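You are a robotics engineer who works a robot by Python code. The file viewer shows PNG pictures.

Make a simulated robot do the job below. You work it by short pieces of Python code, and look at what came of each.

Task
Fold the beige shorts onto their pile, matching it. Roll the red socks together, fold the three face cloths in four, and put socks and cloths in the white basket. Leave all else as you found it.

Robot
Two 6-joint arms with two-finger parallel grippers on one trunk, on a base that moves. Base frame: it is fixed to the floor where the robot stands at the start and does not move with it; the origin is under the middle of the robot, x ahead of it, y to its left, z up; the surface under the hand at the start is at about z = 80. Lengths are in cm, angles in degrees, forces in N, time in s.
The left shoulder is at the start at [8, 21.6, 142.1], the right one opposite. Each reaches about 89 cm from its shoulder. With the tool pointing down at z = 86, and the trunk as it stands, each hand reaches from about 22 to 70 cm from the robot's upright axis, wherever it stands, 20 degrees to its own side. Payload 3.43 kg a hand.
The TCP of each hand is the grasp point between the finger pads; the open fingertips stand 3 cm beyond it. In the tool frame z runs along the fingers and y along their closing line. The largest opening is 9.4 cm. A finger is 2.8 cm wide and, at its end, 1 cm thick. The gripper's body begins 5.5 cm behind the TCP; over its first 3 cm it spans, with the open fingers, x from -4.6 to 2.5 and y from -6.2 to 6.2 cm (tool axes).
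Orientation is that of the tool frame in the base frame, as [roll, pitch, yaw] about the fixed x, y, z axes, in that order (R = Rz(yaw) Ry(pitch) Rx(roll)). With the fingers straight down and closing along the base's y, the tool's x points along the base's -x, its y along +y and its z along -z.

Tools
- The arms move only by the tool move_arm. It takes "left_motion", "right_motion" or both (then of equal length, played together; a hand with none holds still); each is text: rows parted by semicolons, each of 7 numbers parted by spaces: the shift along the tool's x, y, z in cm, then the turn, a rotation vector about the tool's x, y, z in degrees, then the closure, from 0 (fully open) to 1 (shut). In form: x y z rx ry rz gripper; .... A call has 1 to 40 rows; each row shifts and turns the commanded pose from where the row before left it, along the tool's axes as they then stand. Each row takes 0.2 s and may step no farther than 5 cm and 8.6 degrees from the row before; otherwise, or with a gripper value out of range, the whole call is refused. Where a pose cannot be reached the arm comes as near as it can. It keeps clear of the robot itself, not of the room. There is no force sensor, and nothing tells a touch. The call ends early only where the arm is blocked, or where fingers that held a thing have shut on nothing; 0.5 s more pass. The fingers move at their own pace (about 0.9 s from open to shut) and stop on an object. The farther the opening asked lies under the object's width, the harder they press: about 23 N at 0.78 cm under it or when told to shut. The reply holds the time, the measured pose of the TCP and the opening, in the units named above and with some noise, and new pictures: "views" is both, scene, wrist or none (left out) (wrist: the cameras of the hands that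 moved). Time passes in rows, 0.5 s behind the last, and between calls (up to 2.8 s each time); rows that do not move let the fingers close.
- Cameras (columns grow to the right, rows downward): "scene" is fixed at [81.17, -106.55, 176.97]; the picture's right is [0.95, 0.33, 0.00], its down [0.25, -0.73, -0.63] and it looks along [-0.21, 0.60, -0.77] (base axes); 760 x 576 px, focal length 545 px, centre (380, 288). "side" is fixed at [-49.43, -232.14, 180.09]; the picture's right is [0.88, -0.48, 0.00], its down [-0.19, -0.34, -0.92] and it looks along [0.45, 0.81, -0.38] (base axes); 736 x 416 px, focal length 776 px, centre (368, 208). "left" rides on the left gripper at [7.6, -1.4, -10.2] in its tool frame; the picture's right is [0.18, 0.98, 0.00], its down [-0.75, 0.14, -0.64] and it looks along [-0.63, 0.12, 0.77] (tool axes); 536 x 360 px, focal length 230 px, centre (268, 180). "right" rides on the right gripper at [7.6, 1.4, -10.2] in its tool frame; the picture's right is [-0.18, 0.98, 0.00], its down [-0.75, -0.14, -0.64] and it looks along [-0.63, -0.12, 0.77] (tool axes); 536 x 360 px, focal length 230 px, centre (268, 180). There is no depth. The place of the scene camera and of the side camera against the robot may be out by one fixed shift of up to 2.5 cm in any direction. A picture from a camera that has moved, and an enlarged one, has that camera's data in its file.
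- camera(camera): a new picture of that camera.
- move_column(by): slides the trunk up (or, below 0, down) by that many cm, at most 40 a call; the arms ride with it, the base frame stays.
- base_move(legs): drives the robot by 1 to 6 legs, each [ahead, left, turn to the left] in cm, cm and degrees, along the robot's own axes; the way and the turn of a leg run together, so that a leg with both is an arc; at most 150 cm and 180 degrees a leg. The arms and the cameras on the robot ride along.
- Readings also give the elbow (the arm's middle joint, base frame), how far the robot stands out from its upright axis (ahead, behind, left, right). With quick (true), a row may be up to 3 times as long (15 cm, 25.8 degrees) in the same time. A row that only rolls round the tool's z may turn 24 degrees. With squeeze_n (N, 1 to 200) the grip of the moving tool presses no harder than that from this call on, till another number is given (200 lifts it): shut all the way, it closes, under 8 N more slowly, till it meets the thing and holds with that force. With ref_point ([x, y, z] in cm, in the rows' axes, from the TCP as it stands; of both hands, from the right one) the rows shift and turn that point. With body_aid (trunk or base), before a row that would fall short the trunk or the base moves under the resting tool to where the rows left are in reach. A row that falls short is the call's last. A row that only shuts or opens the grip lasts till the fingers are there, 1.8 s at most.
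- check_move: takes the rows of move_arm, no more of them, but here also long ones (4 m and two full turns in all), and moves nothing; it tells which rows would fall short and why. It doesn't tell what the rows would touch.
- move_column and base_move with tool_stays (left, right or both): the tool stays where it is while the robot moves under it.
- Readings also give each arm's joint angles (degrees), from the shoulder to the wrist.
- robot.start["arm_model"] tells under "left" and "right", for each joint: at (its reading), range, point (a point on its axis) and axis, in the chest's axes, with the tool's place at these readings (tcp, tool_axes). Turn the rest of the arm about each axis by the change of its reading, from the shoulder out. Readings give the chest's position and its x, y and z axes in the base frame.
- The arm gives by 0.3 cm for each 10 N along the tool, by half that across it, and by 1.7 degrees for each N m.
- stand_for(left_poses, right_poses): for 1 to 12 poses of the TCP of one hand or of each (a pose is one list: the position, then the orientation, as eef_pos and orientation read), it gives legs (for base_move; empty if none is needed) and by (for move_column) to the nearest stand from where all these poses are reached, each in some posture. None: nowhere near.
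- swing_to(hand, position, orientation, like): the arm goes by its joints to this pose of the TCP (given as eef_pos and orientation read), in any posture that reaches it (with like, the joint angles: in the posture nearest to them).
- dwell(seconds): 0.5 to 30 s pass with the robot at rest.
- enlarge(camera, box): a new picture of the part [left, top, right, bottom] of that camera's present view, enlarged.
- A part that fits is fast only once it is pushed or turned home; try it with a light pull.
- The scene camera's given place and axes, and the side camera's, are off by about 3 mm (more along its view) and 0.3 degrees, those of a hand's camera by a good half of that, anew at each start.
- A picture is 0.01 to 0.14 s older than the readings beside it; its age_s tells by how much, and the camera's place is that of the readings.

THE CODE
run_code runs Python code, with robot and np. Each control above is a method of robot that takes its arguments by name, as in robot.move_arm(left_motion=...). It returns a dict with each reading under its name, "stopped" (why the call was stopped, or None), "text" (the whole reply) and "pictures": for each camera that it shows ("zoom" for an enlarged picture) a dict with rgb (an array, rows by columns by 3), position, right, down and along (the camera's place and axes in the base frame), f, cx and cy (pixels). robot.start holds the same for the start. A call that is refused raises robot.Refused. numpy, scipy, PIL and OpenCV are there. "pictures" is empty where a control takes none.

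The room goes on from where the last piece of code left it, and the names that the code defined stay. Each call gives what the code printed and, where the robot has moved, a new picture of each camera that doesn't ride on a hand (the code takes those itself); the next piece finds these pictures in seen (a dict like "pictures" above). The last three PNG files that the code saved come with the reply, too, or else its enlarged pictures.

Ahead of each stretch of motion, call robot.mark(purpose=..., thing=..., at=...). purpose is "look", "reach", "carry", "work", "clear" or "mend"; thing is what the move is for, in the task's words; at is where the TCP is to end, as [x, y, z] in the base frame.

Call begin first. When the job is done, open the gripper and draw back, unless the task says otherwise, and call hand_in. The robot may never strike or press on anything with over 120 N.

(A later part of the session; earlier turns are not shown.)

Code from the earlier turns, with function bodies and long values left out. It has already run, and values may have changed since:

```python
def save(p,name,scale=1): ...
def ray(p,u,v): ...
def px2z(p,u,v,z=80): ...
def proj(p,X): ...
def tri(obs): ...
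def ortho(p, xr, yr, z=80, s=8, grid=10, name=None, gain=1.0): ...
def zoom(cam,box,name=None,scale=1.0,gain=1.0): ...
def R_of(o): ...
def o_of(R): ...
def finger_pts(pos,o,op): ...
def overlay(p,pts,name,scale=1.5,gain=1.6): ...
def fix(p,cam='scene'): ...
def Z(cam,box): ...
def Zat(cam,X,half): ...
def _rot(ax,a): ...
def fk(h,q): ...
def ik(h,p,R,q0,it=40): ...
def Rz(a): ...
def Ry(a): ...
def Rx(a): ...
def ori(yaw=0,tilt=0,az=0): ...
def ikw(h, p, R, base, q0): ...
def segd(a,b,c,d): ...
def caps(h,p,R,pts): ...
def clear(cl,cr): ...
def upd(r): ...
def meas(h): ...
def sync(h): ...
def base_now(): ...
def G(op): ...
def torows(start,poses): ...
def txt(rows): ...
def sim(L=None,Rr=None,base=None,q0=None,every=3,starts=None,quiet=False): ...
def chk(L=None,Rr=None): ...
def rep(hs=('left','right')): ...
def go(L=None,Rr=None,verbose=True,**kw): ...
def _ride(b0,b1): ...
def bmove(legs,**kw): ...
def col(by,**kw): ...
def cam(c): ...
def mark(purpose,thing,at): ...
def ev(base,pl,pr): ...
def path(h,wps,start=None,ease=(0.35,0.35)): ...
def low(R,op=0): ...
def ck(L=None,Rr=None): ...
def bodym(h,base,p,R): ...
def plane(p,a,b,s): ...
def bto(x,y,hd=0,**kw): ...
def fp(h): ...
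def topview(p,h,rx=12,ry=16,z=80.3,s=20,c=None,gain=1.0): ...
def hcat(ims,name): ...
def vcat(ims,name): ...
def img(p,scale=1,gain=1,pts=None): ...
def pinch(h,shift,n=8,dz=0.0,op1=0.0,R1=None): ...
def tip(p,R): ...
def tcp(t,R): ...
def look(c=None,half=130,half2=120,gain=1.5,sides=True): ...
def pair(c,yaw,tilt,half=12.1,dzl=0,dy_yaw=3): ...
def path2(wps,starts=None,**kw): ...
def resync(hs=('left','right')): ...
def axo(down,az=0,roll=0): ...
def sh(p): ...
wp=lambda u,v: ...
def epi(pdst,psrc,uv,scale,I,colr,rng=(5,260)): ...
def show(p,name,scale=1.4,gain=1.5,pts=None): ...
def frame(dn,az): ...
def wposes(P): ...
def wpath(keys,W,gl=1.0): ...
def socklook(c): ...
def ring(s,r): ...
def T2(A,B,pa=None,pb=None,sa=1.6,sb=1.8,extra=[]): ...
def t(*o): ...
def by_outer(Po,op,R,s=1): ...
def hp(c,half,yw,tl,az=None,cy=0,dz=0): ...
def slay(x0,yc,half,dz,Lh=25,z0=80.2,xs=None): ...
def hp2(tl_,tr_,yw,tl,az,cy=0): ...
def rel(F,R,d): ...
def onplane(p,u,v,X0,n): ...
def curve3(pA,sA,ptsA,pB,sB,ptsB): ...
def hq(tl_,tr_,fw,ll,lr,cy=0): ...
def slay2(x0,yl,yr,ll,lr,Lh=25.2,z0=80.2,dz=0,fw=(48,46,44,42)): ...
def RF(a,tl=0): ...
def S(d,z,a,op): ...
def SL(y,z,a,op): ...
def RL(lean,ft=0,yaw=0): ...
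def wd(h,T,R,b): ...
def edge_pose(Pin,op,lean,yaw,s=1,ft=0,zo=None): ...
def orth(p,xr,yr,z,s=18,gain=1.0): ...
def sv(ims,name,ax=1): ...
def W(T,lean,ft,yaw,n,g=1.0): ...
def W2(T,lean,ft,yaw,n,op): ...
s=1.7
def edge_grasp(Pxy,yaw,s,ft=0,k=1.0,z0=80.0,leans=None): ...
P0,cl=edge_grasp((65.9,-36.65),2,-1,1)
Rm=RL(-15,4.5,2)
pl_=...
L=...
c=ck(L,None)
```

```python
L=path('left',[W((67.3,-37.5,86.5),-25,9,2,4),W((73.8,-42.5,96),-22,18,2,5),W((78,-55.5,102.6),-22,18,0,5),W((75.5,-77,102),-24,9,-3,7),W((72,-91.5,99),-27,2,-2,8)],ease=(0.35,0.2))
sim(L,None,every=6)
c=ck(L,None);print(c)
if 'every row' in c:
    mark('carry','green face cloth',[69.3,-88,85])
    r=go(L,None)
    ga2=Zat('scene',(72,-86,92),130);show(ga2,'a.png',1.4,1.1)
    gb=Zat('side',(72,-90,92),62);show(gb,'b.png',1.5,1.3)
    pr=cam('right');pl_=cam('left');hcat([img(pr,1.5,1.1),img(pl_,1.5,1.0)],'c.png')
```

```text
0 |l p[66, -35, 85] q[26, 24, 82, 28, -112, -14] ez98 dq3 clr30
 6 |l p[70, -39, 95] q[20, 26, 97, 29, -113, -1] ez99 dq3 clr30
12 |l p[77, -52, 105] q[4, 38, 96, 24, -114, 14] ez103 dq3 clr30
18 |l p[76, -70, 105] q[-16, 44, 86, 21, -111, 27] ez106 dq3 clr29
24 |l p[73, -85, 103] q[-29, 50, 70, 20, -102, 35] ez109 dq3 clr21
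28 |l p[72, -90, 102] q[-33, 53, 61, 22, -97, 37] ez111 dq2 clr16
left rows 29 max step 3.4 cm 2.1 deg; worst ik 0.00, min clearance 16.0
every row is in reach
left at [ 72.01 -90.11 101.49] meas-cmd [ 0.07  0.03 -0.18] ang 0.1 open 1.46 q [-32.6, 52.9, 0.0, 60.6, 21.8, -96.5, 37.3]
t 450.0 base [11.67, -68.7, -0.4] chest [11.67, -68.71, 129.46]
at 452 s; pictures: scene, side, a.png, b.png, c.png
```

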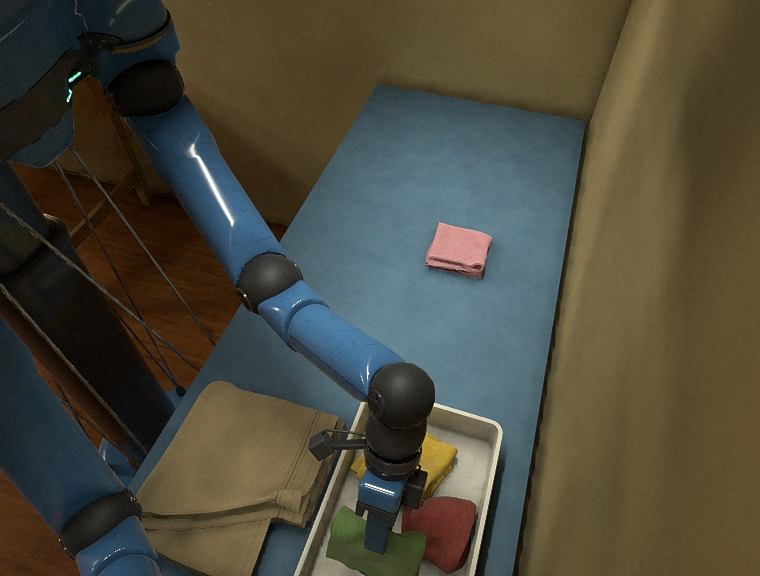

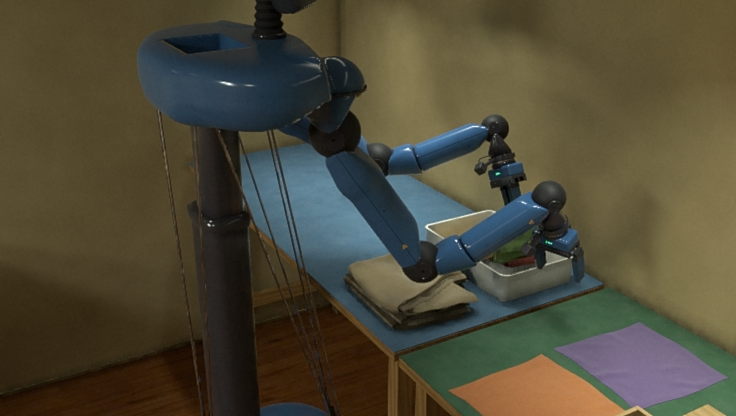

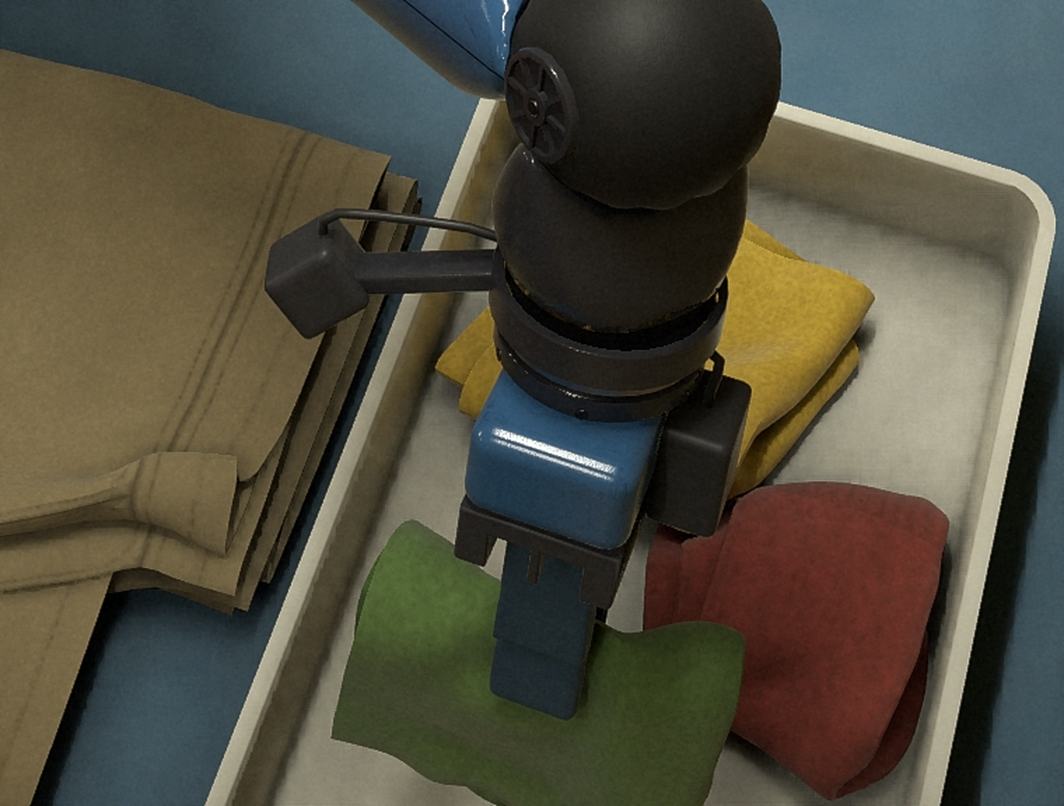

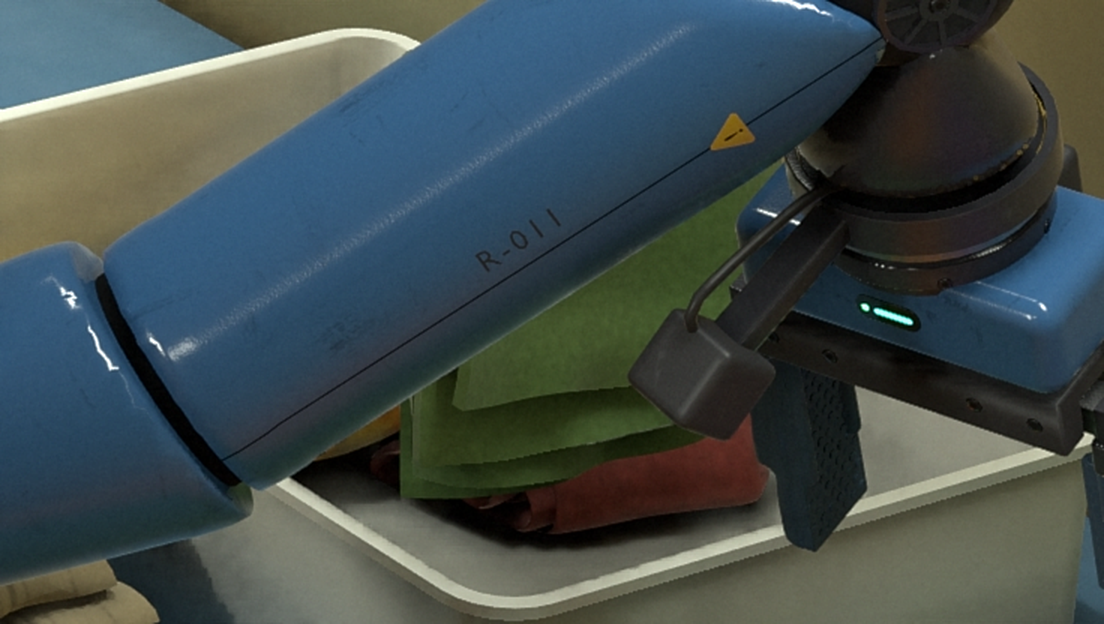

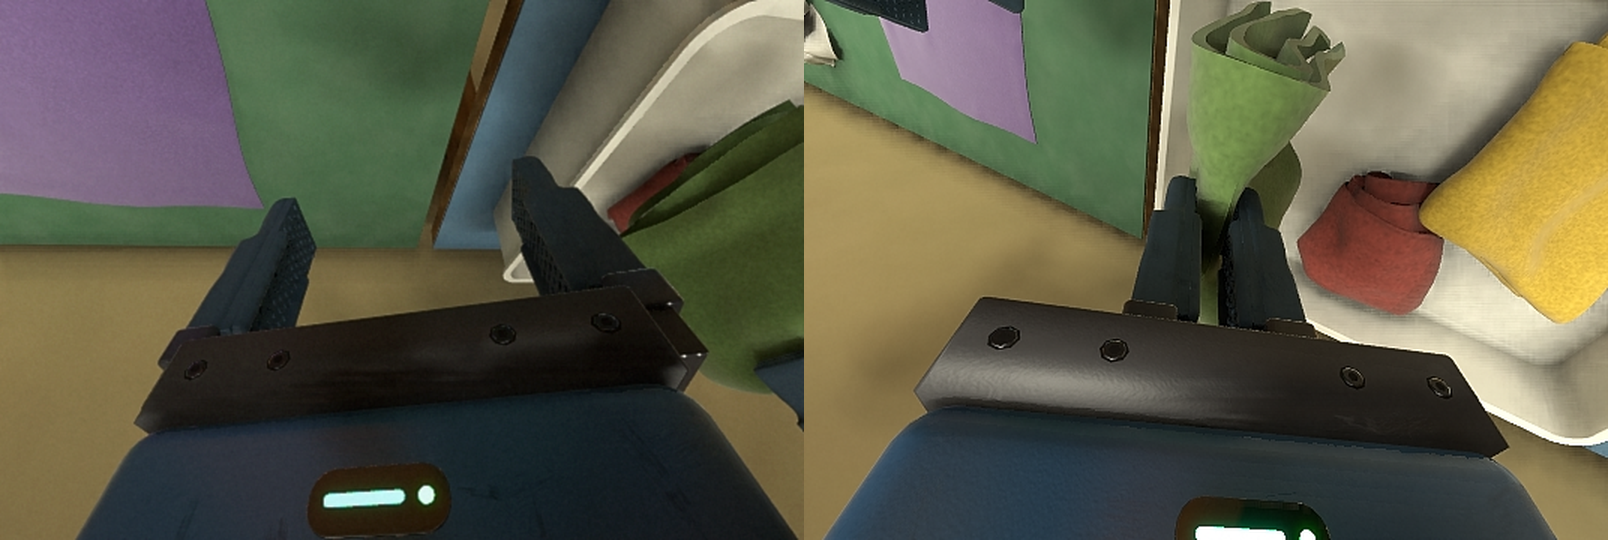

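```python
for nm,(u,v) in {'longest':(403,497),'2nd':(415,470),'top':(455,408),'mid':(560,478),'far':(700,435)}.items():
    print(nm,[np.round(onplane(sh(gb),u/1.5,v/1.5,np.array([0,y,0.]),np.array([0,1.,0])),1).tolist() for y in (-90,-92,-94,-96)])
print(t((sh(gb),1.5,455,408),(sh(ga2),1.4,333,737)))
show(pl_,'c.png',2,1.1);show(pr,'a.png',2,1.2)
for u,v in [(1343-804,48),(1268-804,3),(1330-804,75),(1297-804,165)]:
    print([np.round(px2z(pl_,u/1.5,v/1.5,z),1).tolist() for z in (87.5,89)])
```

```text
longest [[66.8, -90.0, 86.1], [65.1, -92.0, 87.3], [63.5, -94.0, 88.6], [61.9, -96.0, 89.9]]
2nd [[67.2, -90.0, 86.9], [65.5, -92.0, 88.1], [63.9, -94.0, 89.4], [62.3, -96.0, 90.7]]
top [[68.5, -90.0, 88.6], [66.9, -92.0, 89.9], [65.2, -94.0, 91.1], [63.6, -96.0, 92.4]]
mid [[72.8, -90.0, 85.3], [71.1, -92.0, 86.5], [69.4, -94.0, 87.8], [67.7, -96.0, 89.1]]
far [[78.3, -90.0, 85.4], [76.5, -92.0, 86.7], [74.7, -94.0, 88.0], [72.9, -96.0, 89.3]]
(array([ 65.29, -94.1 ,  91.1 ]), array([0.13, 0.13]))
[[66.1, -89.6, 87.5], [66.0, -89.4, 89.0]]
[[64.9, -94.5, 87.5], [64.9, -94.0, 89.0]]
[[67.5, -89.8, 87.5], [67.3, -89.6, 89.0]]
[[73.1, -89.9, 87.5], [72.5, -89.7, 89.0]]
at 452 s; pictures: c.png, a.png
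```

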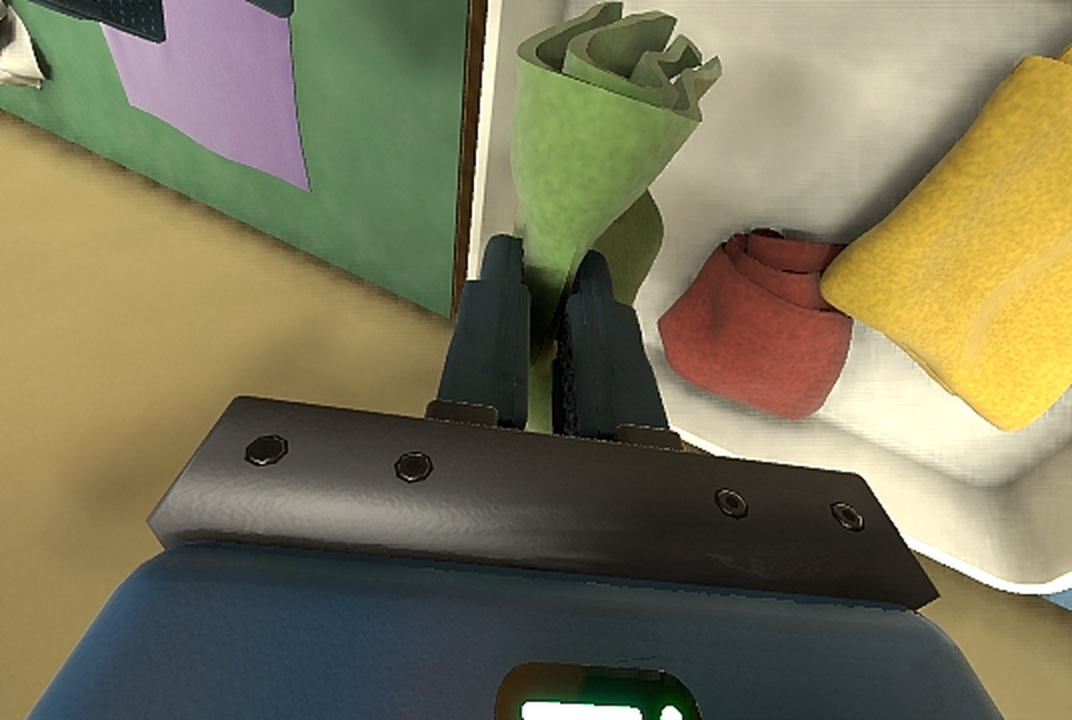

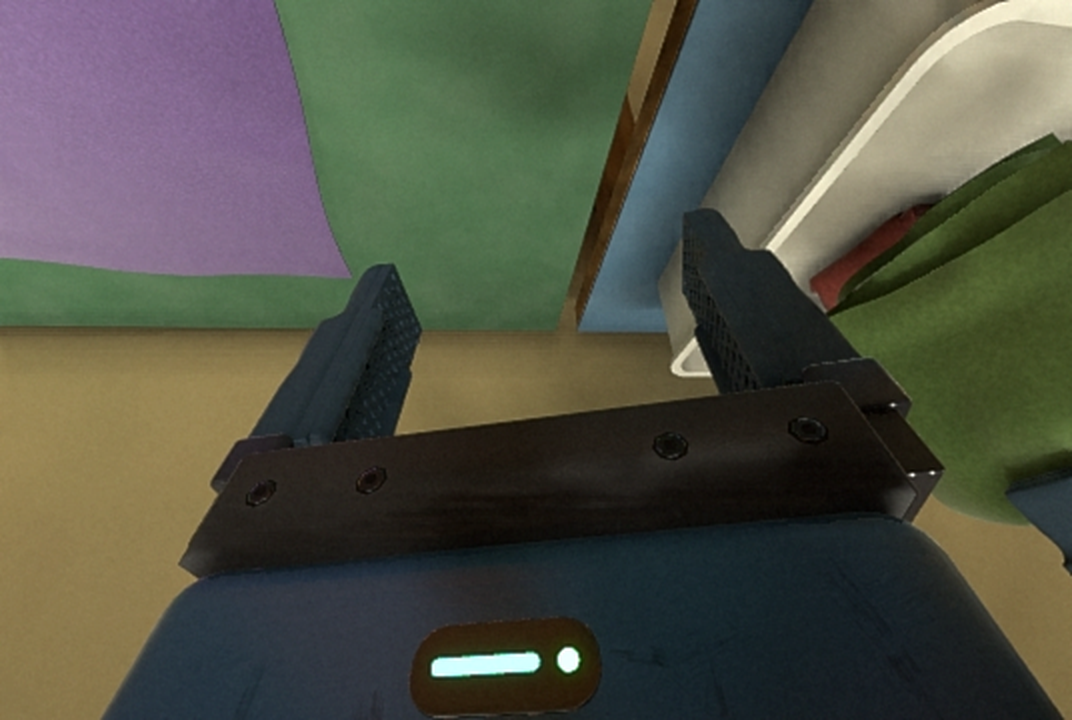

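```python
L=path('left',[W((70.6,-94.3,95),-30,1,-1,4),W((69.5,-97.0,93.2),-32,0,0,4)])
L+=path('left',[W((69.4,-94.8,91.0),-33,0,0,4),W((69.3,-92.8,87.6),-33,0,0,4)],start=L[-1])
sim(L,None,every=4)
c=ck(L,None);print(c)
if 'every row' in c:
    r=go(L,None)
    ga2=Zat('scene',(70,-88,86),100);show(ga2,'a.png',1.4,1.2)
    gb=Zat('side',(70,-92,87),62);show(gb,'b.png',1.5,1.3)
    pr=cam('right');pl_=cam('left');hcat([img(pr,1.5,1.1),img(pl_,1.5,1.0)],'c.png')
```

```text
0 |l p[72, -91, 101] q[-33, 52, 60, 22, -95, 37] ez110 dq1 clr16
 4 |l p[70, -94, 97] q[-35, 50, 56, 24, -87, 38] ez109 dq2 clr12
 8 |l p[69, -95, 95] q[-36, 50, 53, 26, -83, 38] ez109 dq1 clr11
12 |l p[69, -93, 93] q[-34, 45, 57, 27, -83, 36] ez107 dq1 clr13
15 |l p[69, -91, 90] q[-33, 43, 57, 27, -81, 34] ez106 dq1 clr15
left rows 16 max step 1.5 cm 0.8 deg; worst ik 0.01, min clearance 10.4
every row is in reach
left at [ 69.34 -91.11  89.97] meas-cmd [ 0.04  0.06 -0.15] ang 0.2 open 1.46 q [-33.0, 43.2, 0.0, 56.4, 27.5, -81.1, 33.5]
t 455.4 base [11.67, -68.7, -0.4] chest [11.66, -68.7, 129.46]
at 456 s; pictures: scene, side, a.png, b.png, c.png
```

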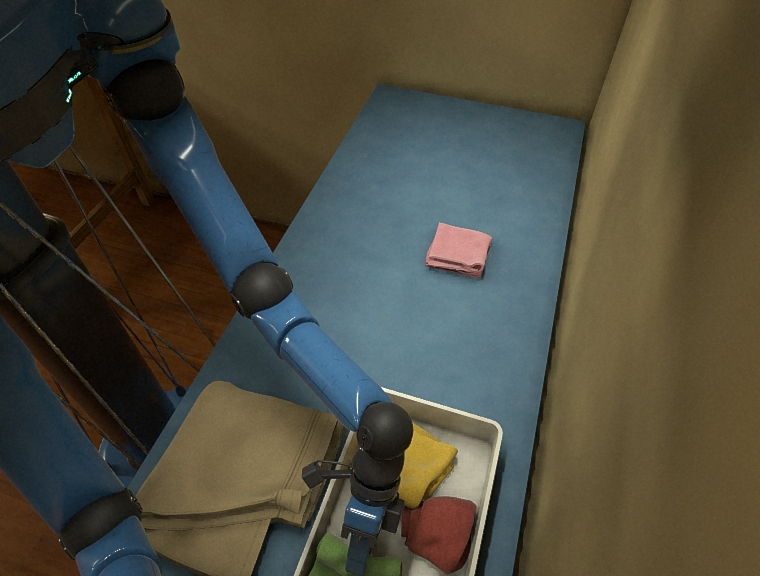

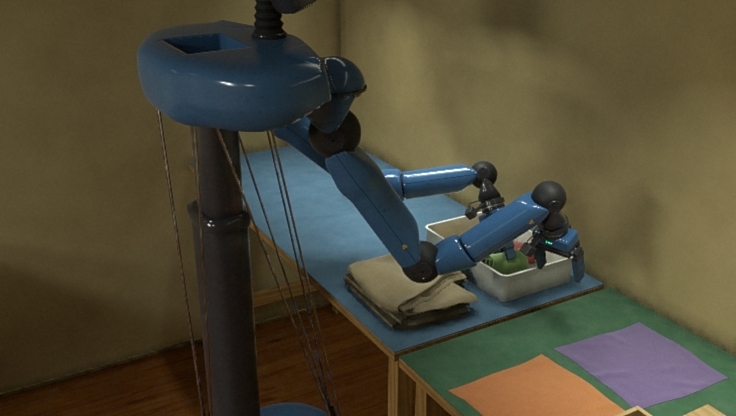

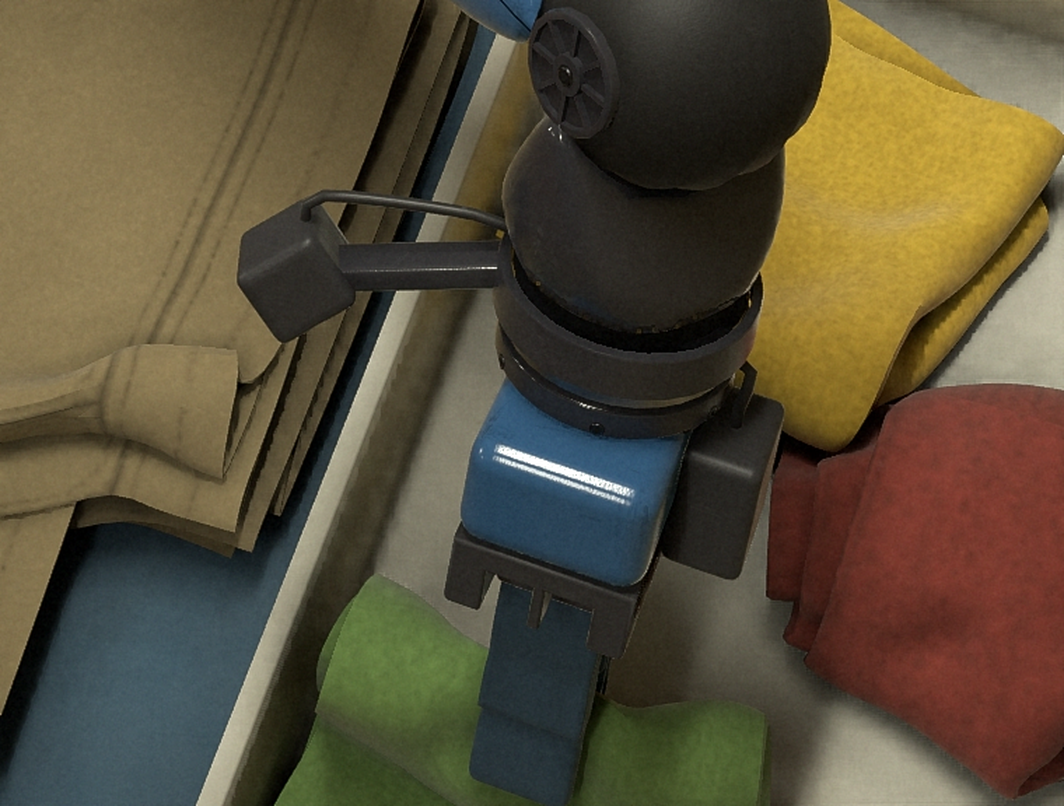

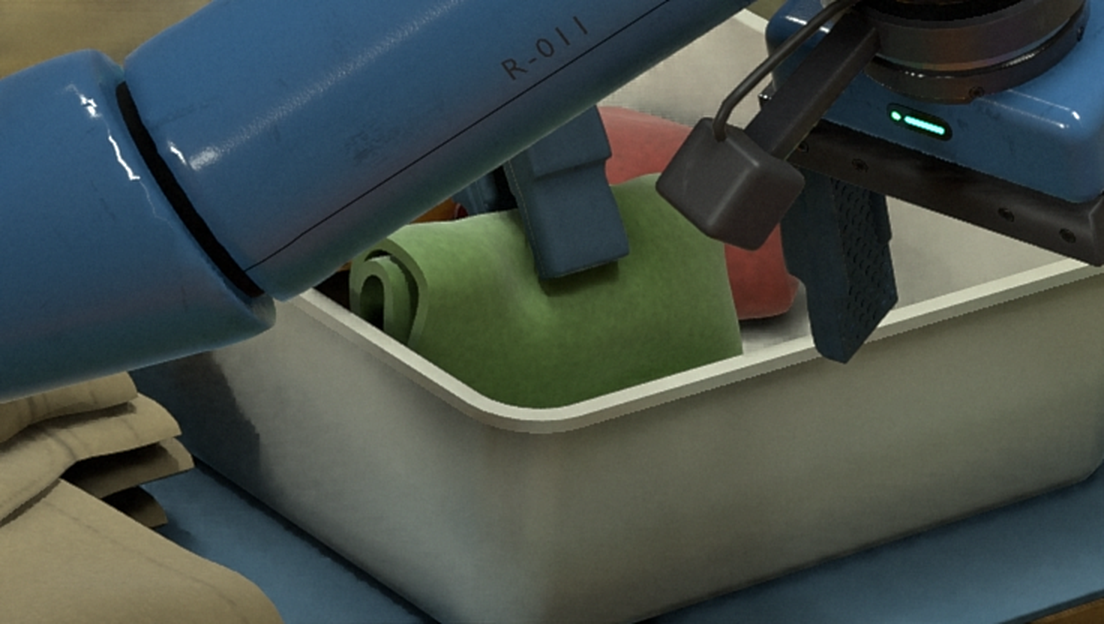

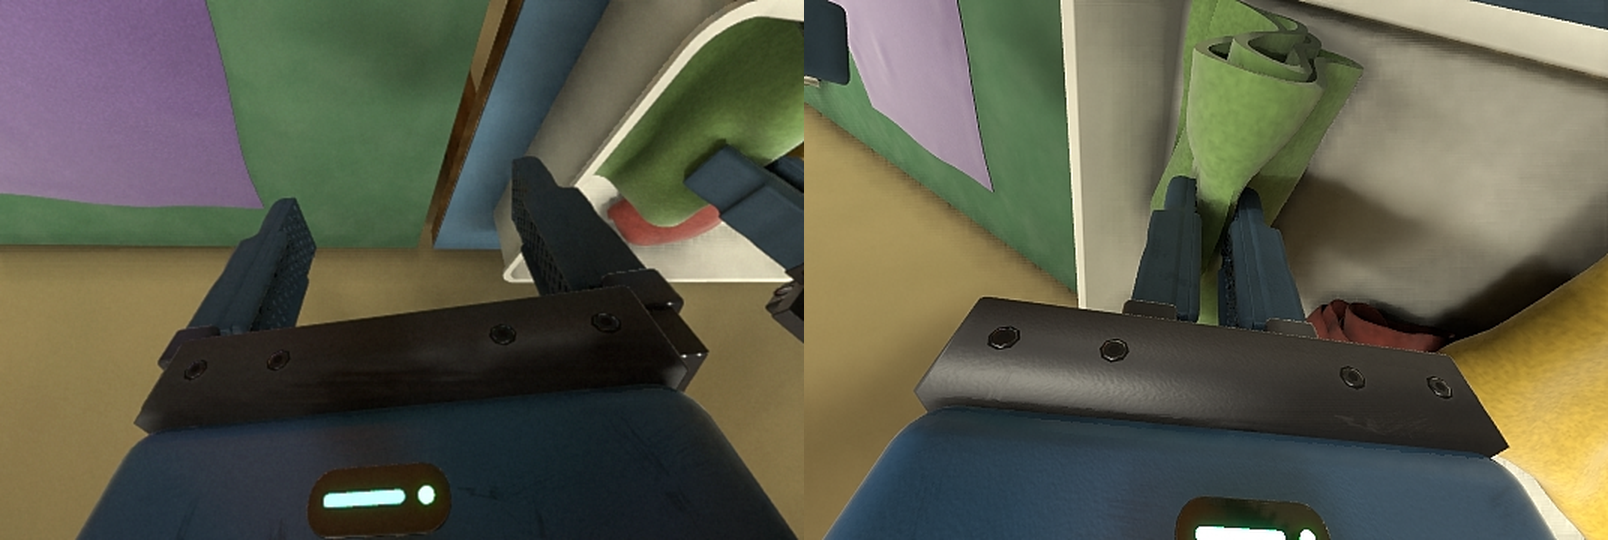

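```python
z=Z('left',[215,0,405,160]);show(z,'a.png',1.8,1.4)
for nm,(u,v) in {'corner':(1362-804,68),'edge':(1275-804,215),'top near':(1195-804,3),'top far':(1152-804,205)}.items():
    print(nm,[np.round(px2z(pl_,u/1.5,v/1.5,z_),1).tolist() for z_ in (81,82.5)])
```

```text
corner [[63.2, -90.0, 81.0], [63.1, -89.7, 82.5]]
edge [[71.4, -91.4, 81.0], [70.6, -91.0, 82.5]]
top near [[62.5, -99.0, 81.0], [62.5, -98.0, 82.5]]
top far [[74.9, -100.5, 81.0], [73.9, -99.4, 82.5]]
at 456 s; pictures: a.png
```

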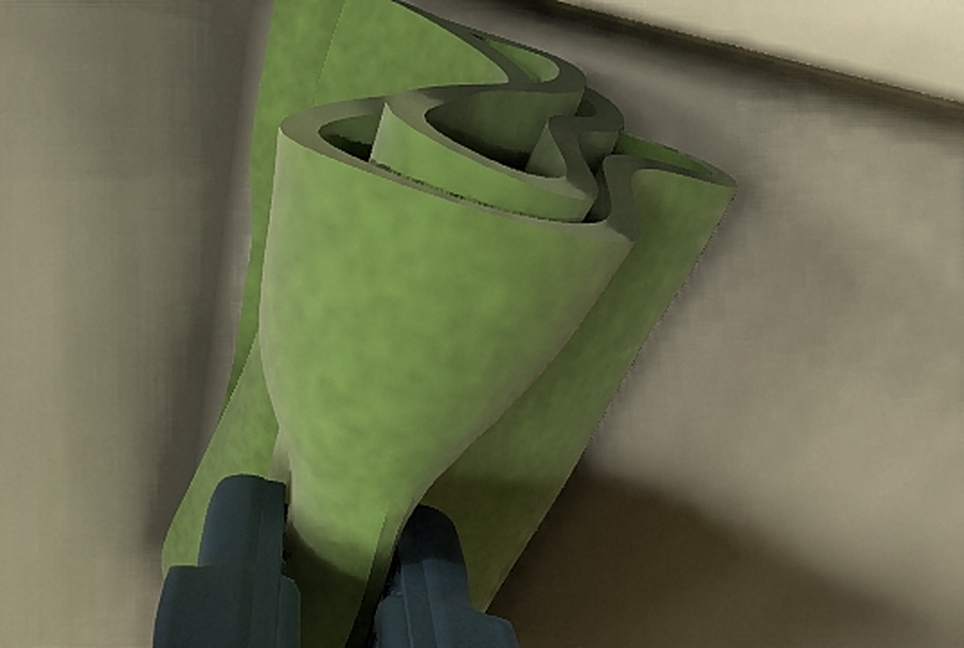

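```python
L=path('left',[W((69.2,-89.8,86.0),-33,0,0,4),W((69.1,-87.0,83.6),-32,0,0,4)])
c=ck(L,None);print(c)
if 'every row' in c:
    r=go(L,None)
    ga2=Zat('scene',(70,-88,86),100);show(ga2,'a.png',1.4,1.2)
    gb=Zat('side',(70,-92,87),62);show(gb,'b.png',1.5,1.3)
    pl_=cam('left');show(pl_,'c.png',2,1.3)
```

```text
every row is in reach
left at [ 69.08 -85.35  85.99] meas-cmd [-0.02  0.06 -0.15] ang 0.3 open 1.46 q [-28.6, 36.0, 0.0, 62.5, 27.7, -82.5, 29.6]
t 457.5 base [11.66, -68.7, -0.4] chest [11.65, -68.7, 129.46]
at 458 s; pictures: scene, side, a.png, b.png, c.png
```

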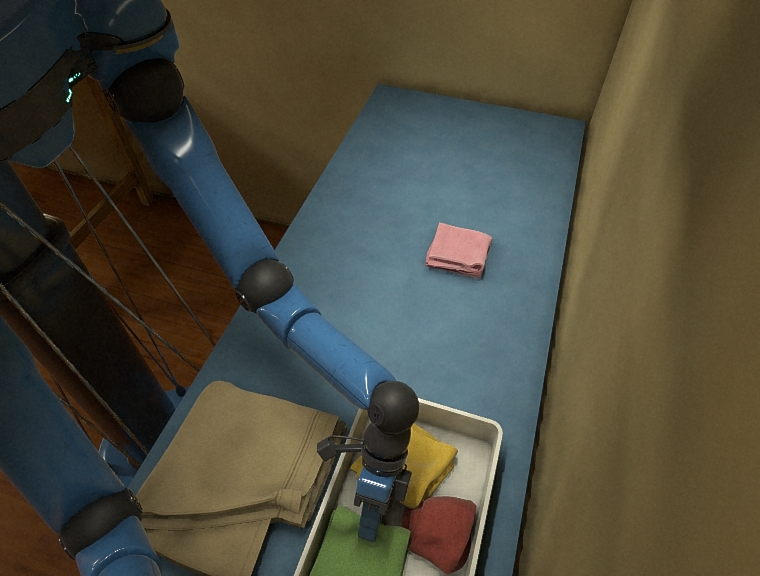

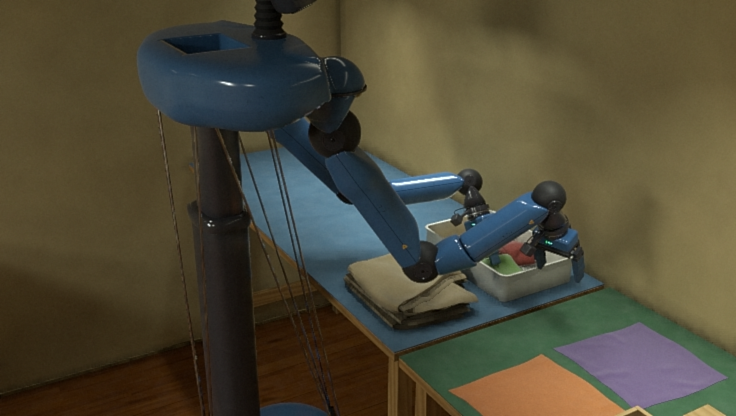

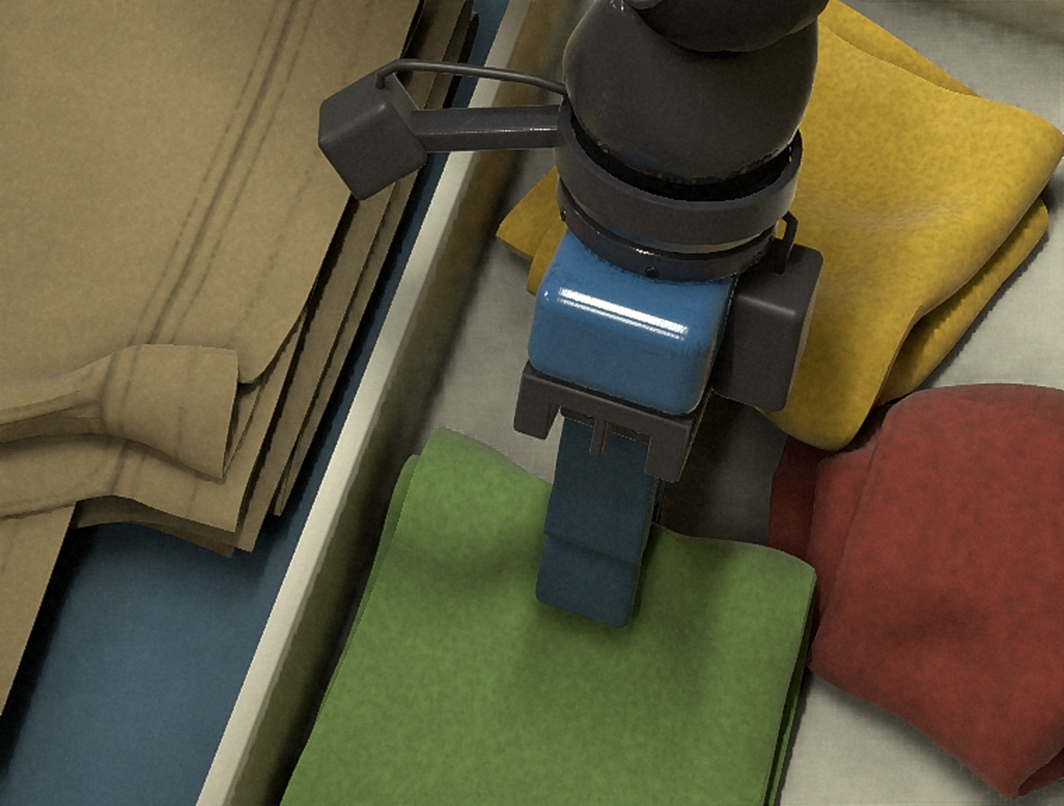

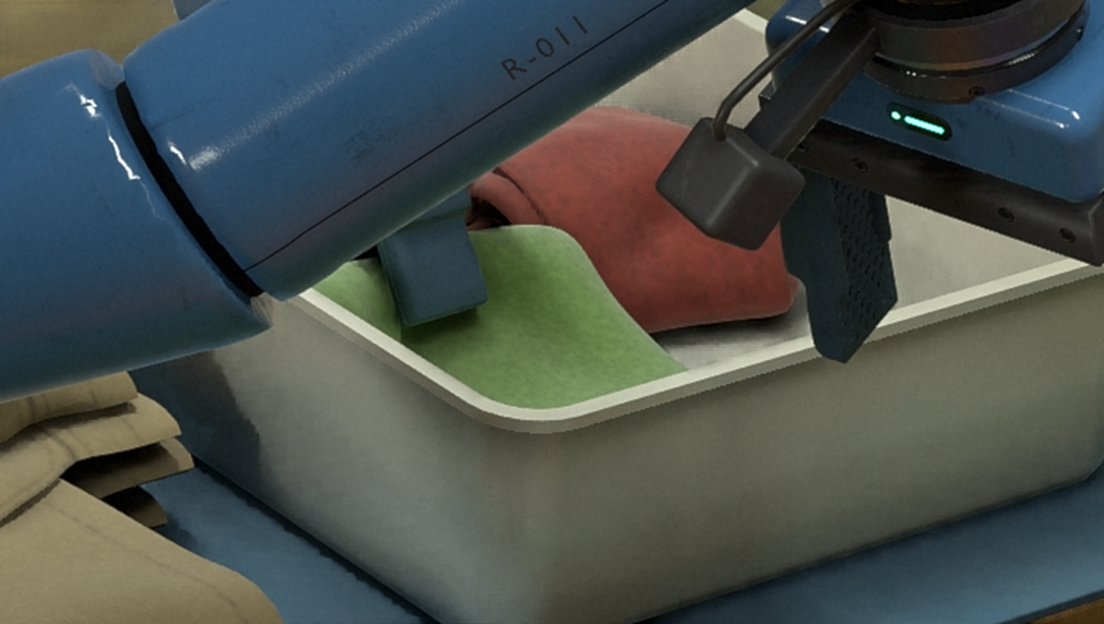

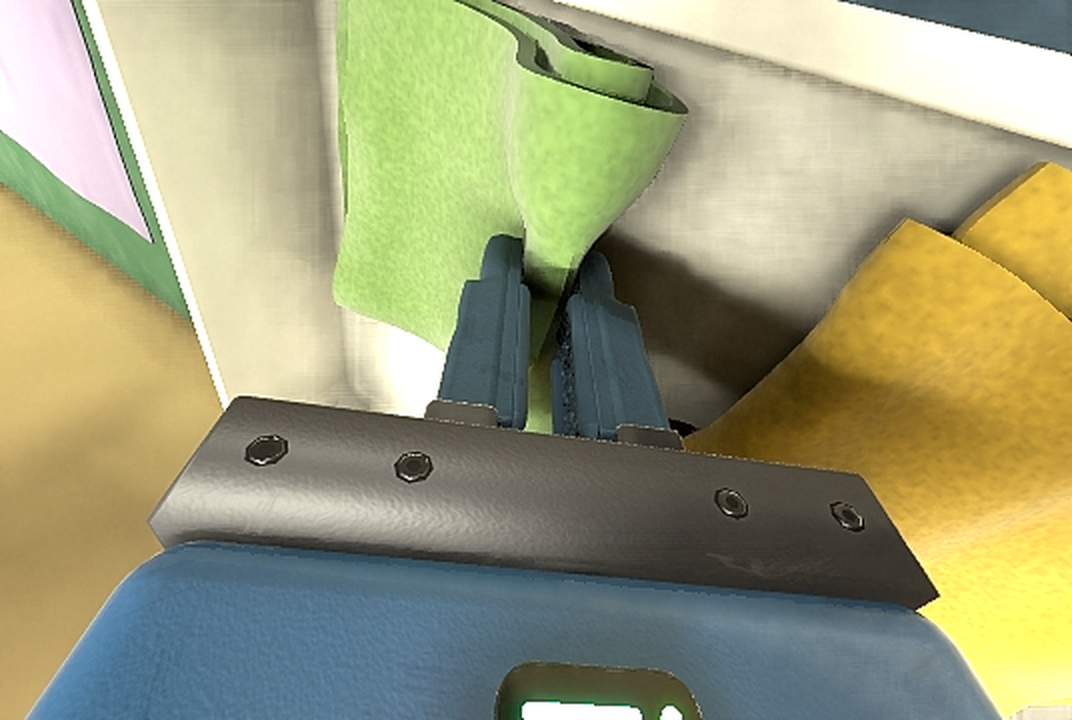

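```python
z=Z('left',[160,0,360,134]);show(z,'a.png',1.9,1.4)
sv([orth(pl_,(60,82),(-102,-78),82.5,30,1.2),orth(sh(ga2),(60,82),(-102,-78),82.5,30,1.3)],'b.png')
z2=Zat('scene',(63,-89,82),63);show(z2,'c.png',1.4,1.8)
```

```text
at 458 s; pictures: a.png, b.png, c.png
```

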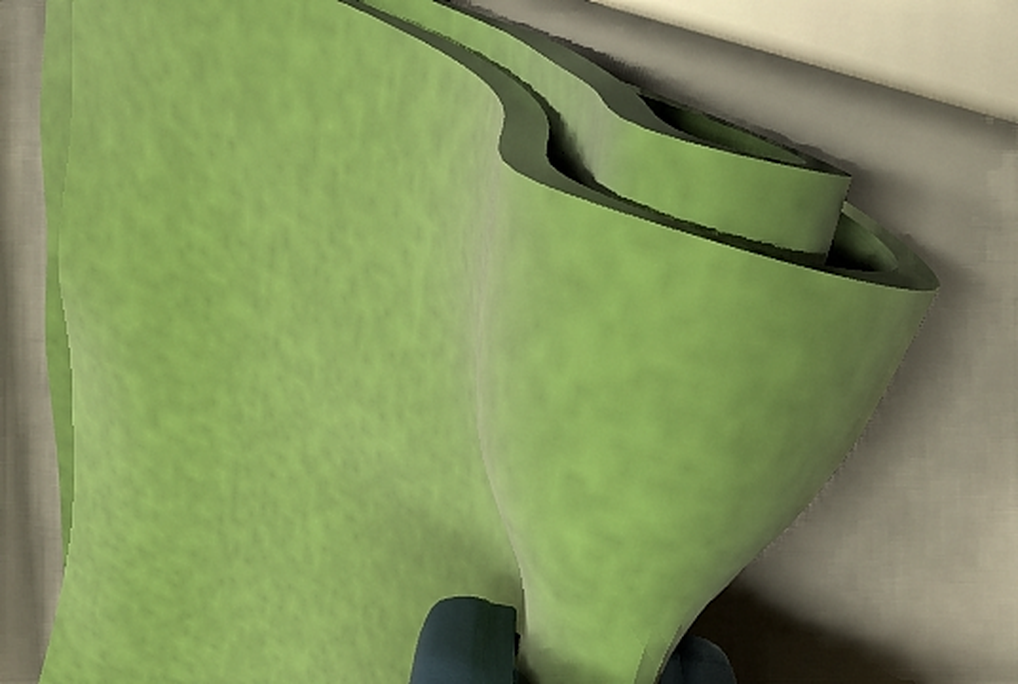

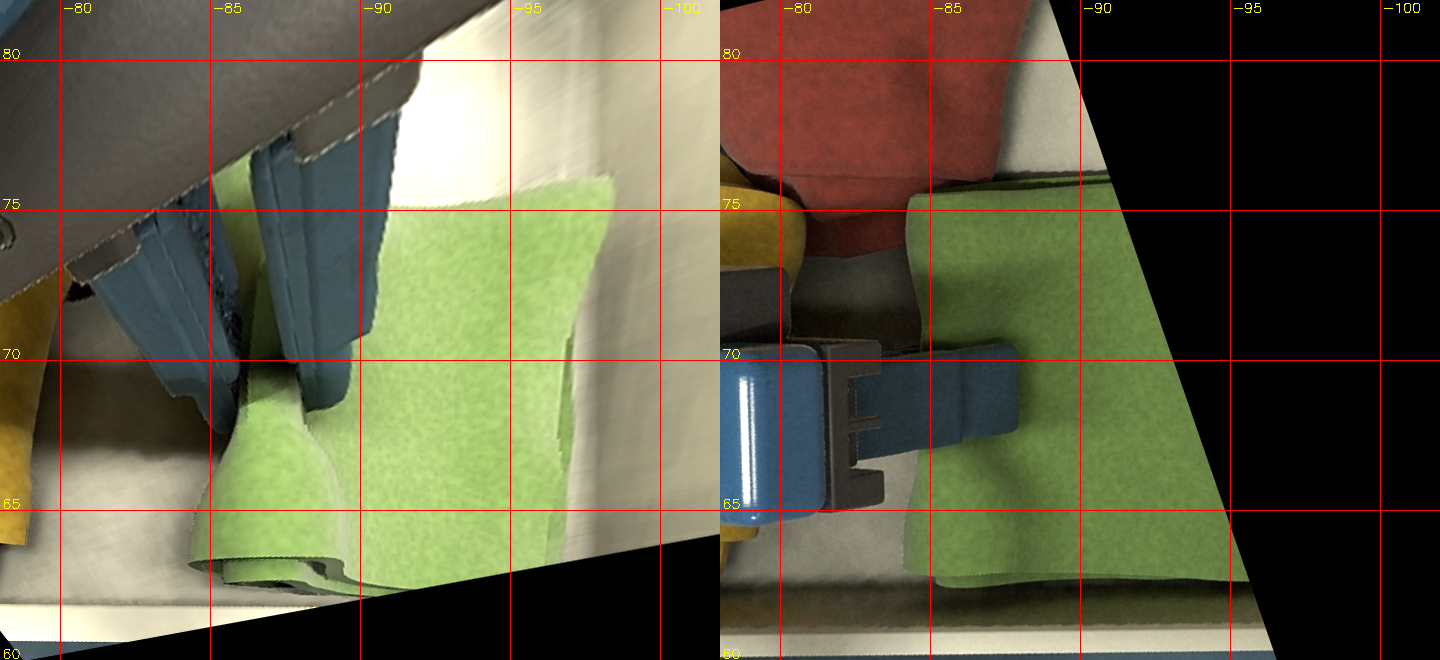

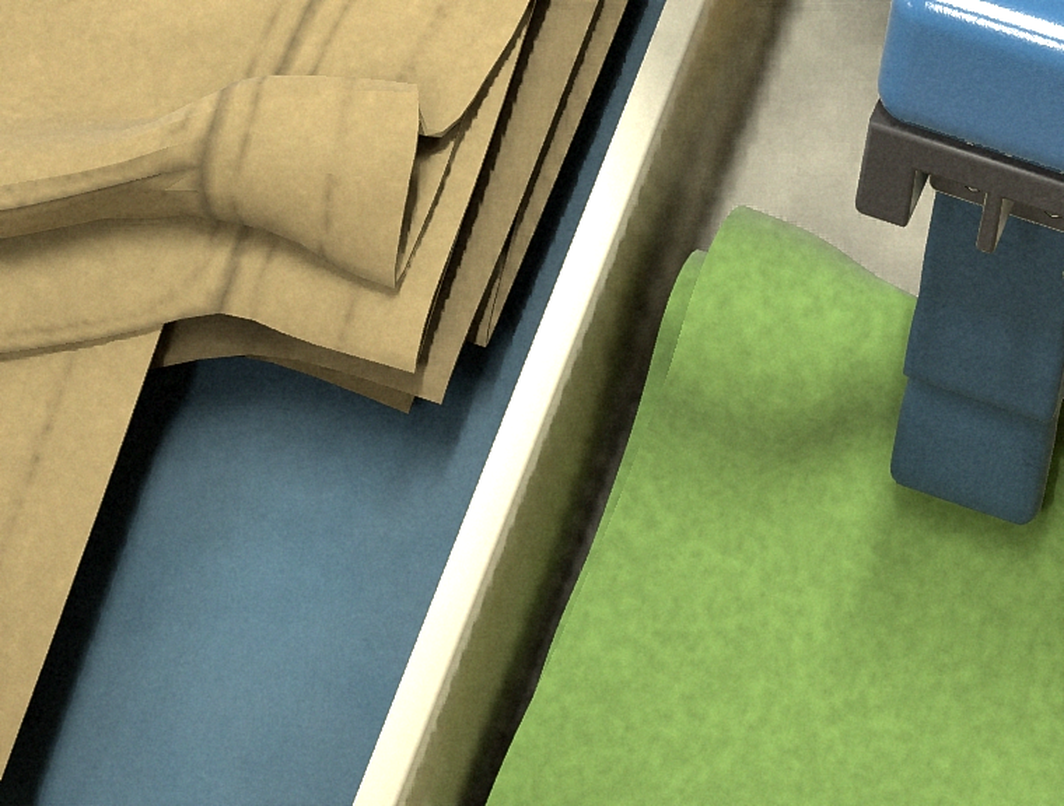

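```python
L=path('left',[W((69.1,-87.2,82.6),-32,0,0,2),W((69.1,-88.7,82.4),-31,0,0,4)])
Pin_=np.array([69.1,-89.3,82.8])
for op,le,dz in [(2.2,29,0),(3.0,25,0.05),(3.8,21,0.1),(4.6,17.5,0.15),(5.3,15,0.25)]:
    P=edge_pose(Pin_+np.array([0,0,dz]),op,-le,0,-1,0);L.append(P);print(round(P[0][2]-low(P[1],op),2),end=' ')
sim(L,None,every=5)
c=ck(L,None);print(c)
if 'every row' in c:
    mark('carry','green face cloth',L[5][0].round(1).tolist())
    r=go(L,None)
    ga2=Zat('scene',(70,-88,86),100);show(ga2,'a.png',1.4,1.2)
    gb=Zat('side',(70,-92,87),62);show(gb,'b.png',1.5,1.3)
    pl_=cam('left');show(pl_,'c.png',2,1.2)
```

```text
81.36 81.26 81.27 81.34 81.49  0 |l p[69, -85, 86] q[-29, 36, 61, 28, -82, 29] ez102 dq1 clr21
 5 |l p[69, -87, 85] q[-30, 38, 57, 27, -79, 29] ez103 dq1 clr20
10 |l p[69, -86, 85] q[-34, 43, 52, 12, -87, 34] ez106 dq2 clr19
left rows 11 max step 0.5 cm 4.0 deg; worst ik 0.01, min clearance 18.6
every row is in reach
left at [ 69.12 -85.9   85.17] meas-cmd [ 0.02  0.06 -0.09] ang 0.4 open 5.31 q [-33.6, 43.4, 0.0, 51.9, 12.5, -87.0, 34.6]
t 460.4 base [11.67, -68.7, -0.4] chest [11.67, -68.71, 129.46]
at 460 s; pictures: scene, side, a.png, b.png, c.png
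```

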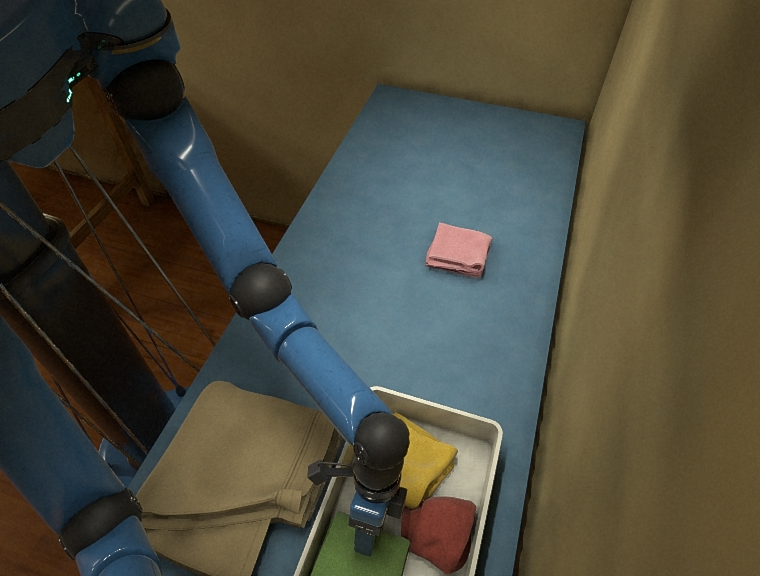

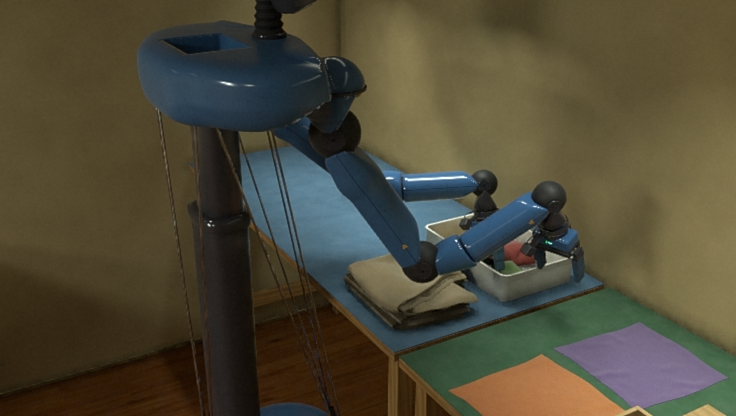

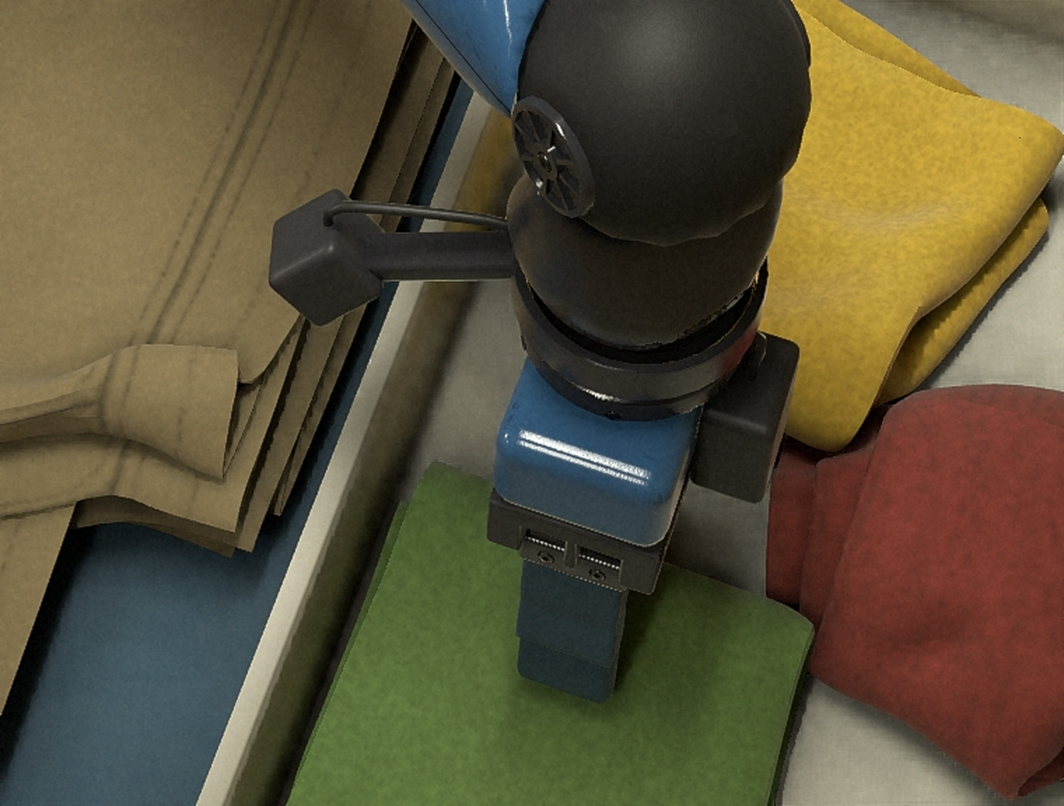

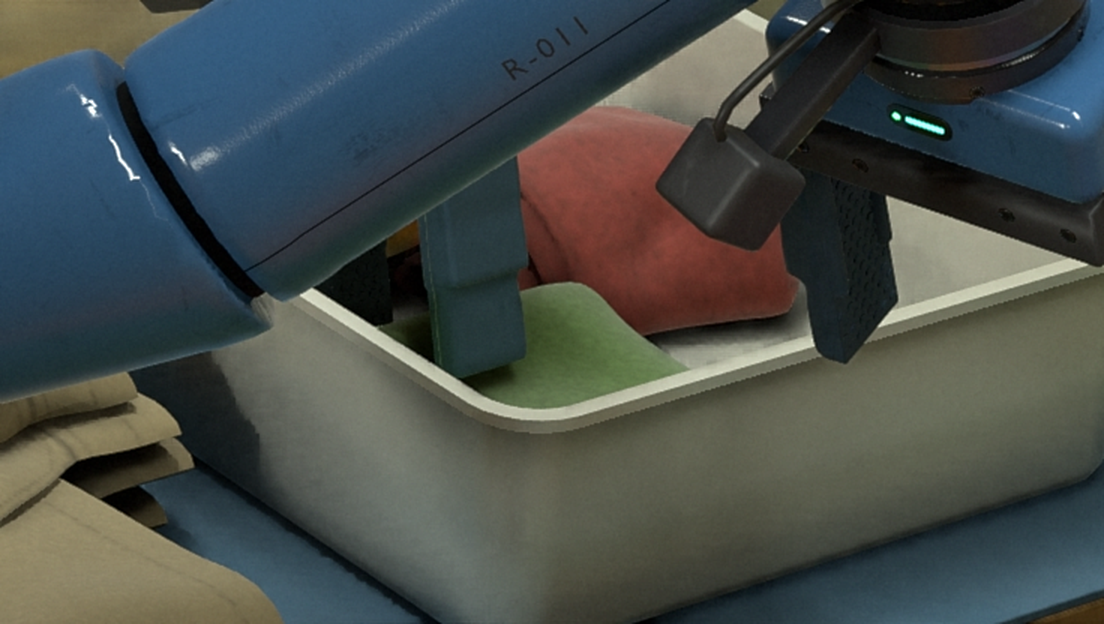

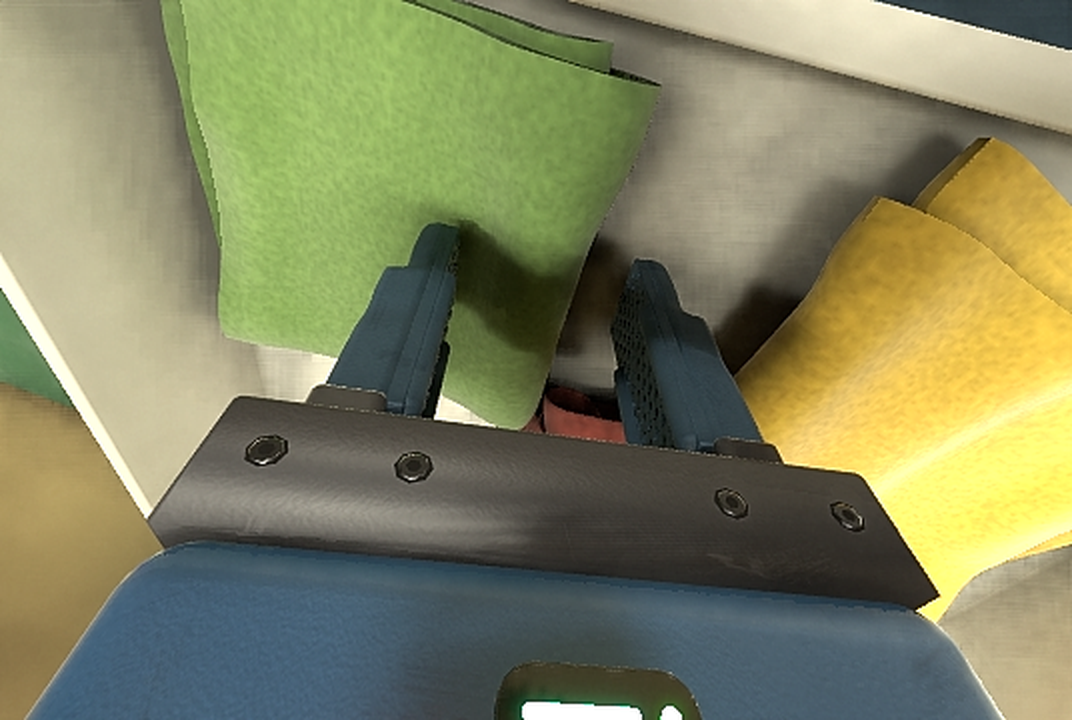

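```python
mark('clear','green face cloth',[70.5,-84.5,95])
L=path('left',[W2((69.3,-86.4,86),-14,1,0,2,5.4),W2((70.8,-85.5,92.5),-13,4,0,3,5.4)])
c=ck(L,None);print(c)
if 'every row' in c:
    r=go(L,None)
    pl_=cam('left');show(pl_,'c.png',2,1.2)
    gb=Zat('side',(70,-92,85),62);show(gb,'b.png',1.5,1.3)
    ga2=Zat('scene',(70,-88,84),80);show(ga2,'a.png',1.4,1.3)
```

```text
every row is in reach
left at [ 70.66 -84.78  95.26] meas-cmd [ 0.07  0.05 -0.16] ang 0.3 open 5.31 q [-33.2, 45.9, 0.0, 65.7, 9.0, -101.1, 36.5]
t 461.7 base [11.67, -68.7, -0.4] chest [11.65, -68.7, 129.46]
at 462 s; pictures: scene, side, c.png, b.png, a.png
```

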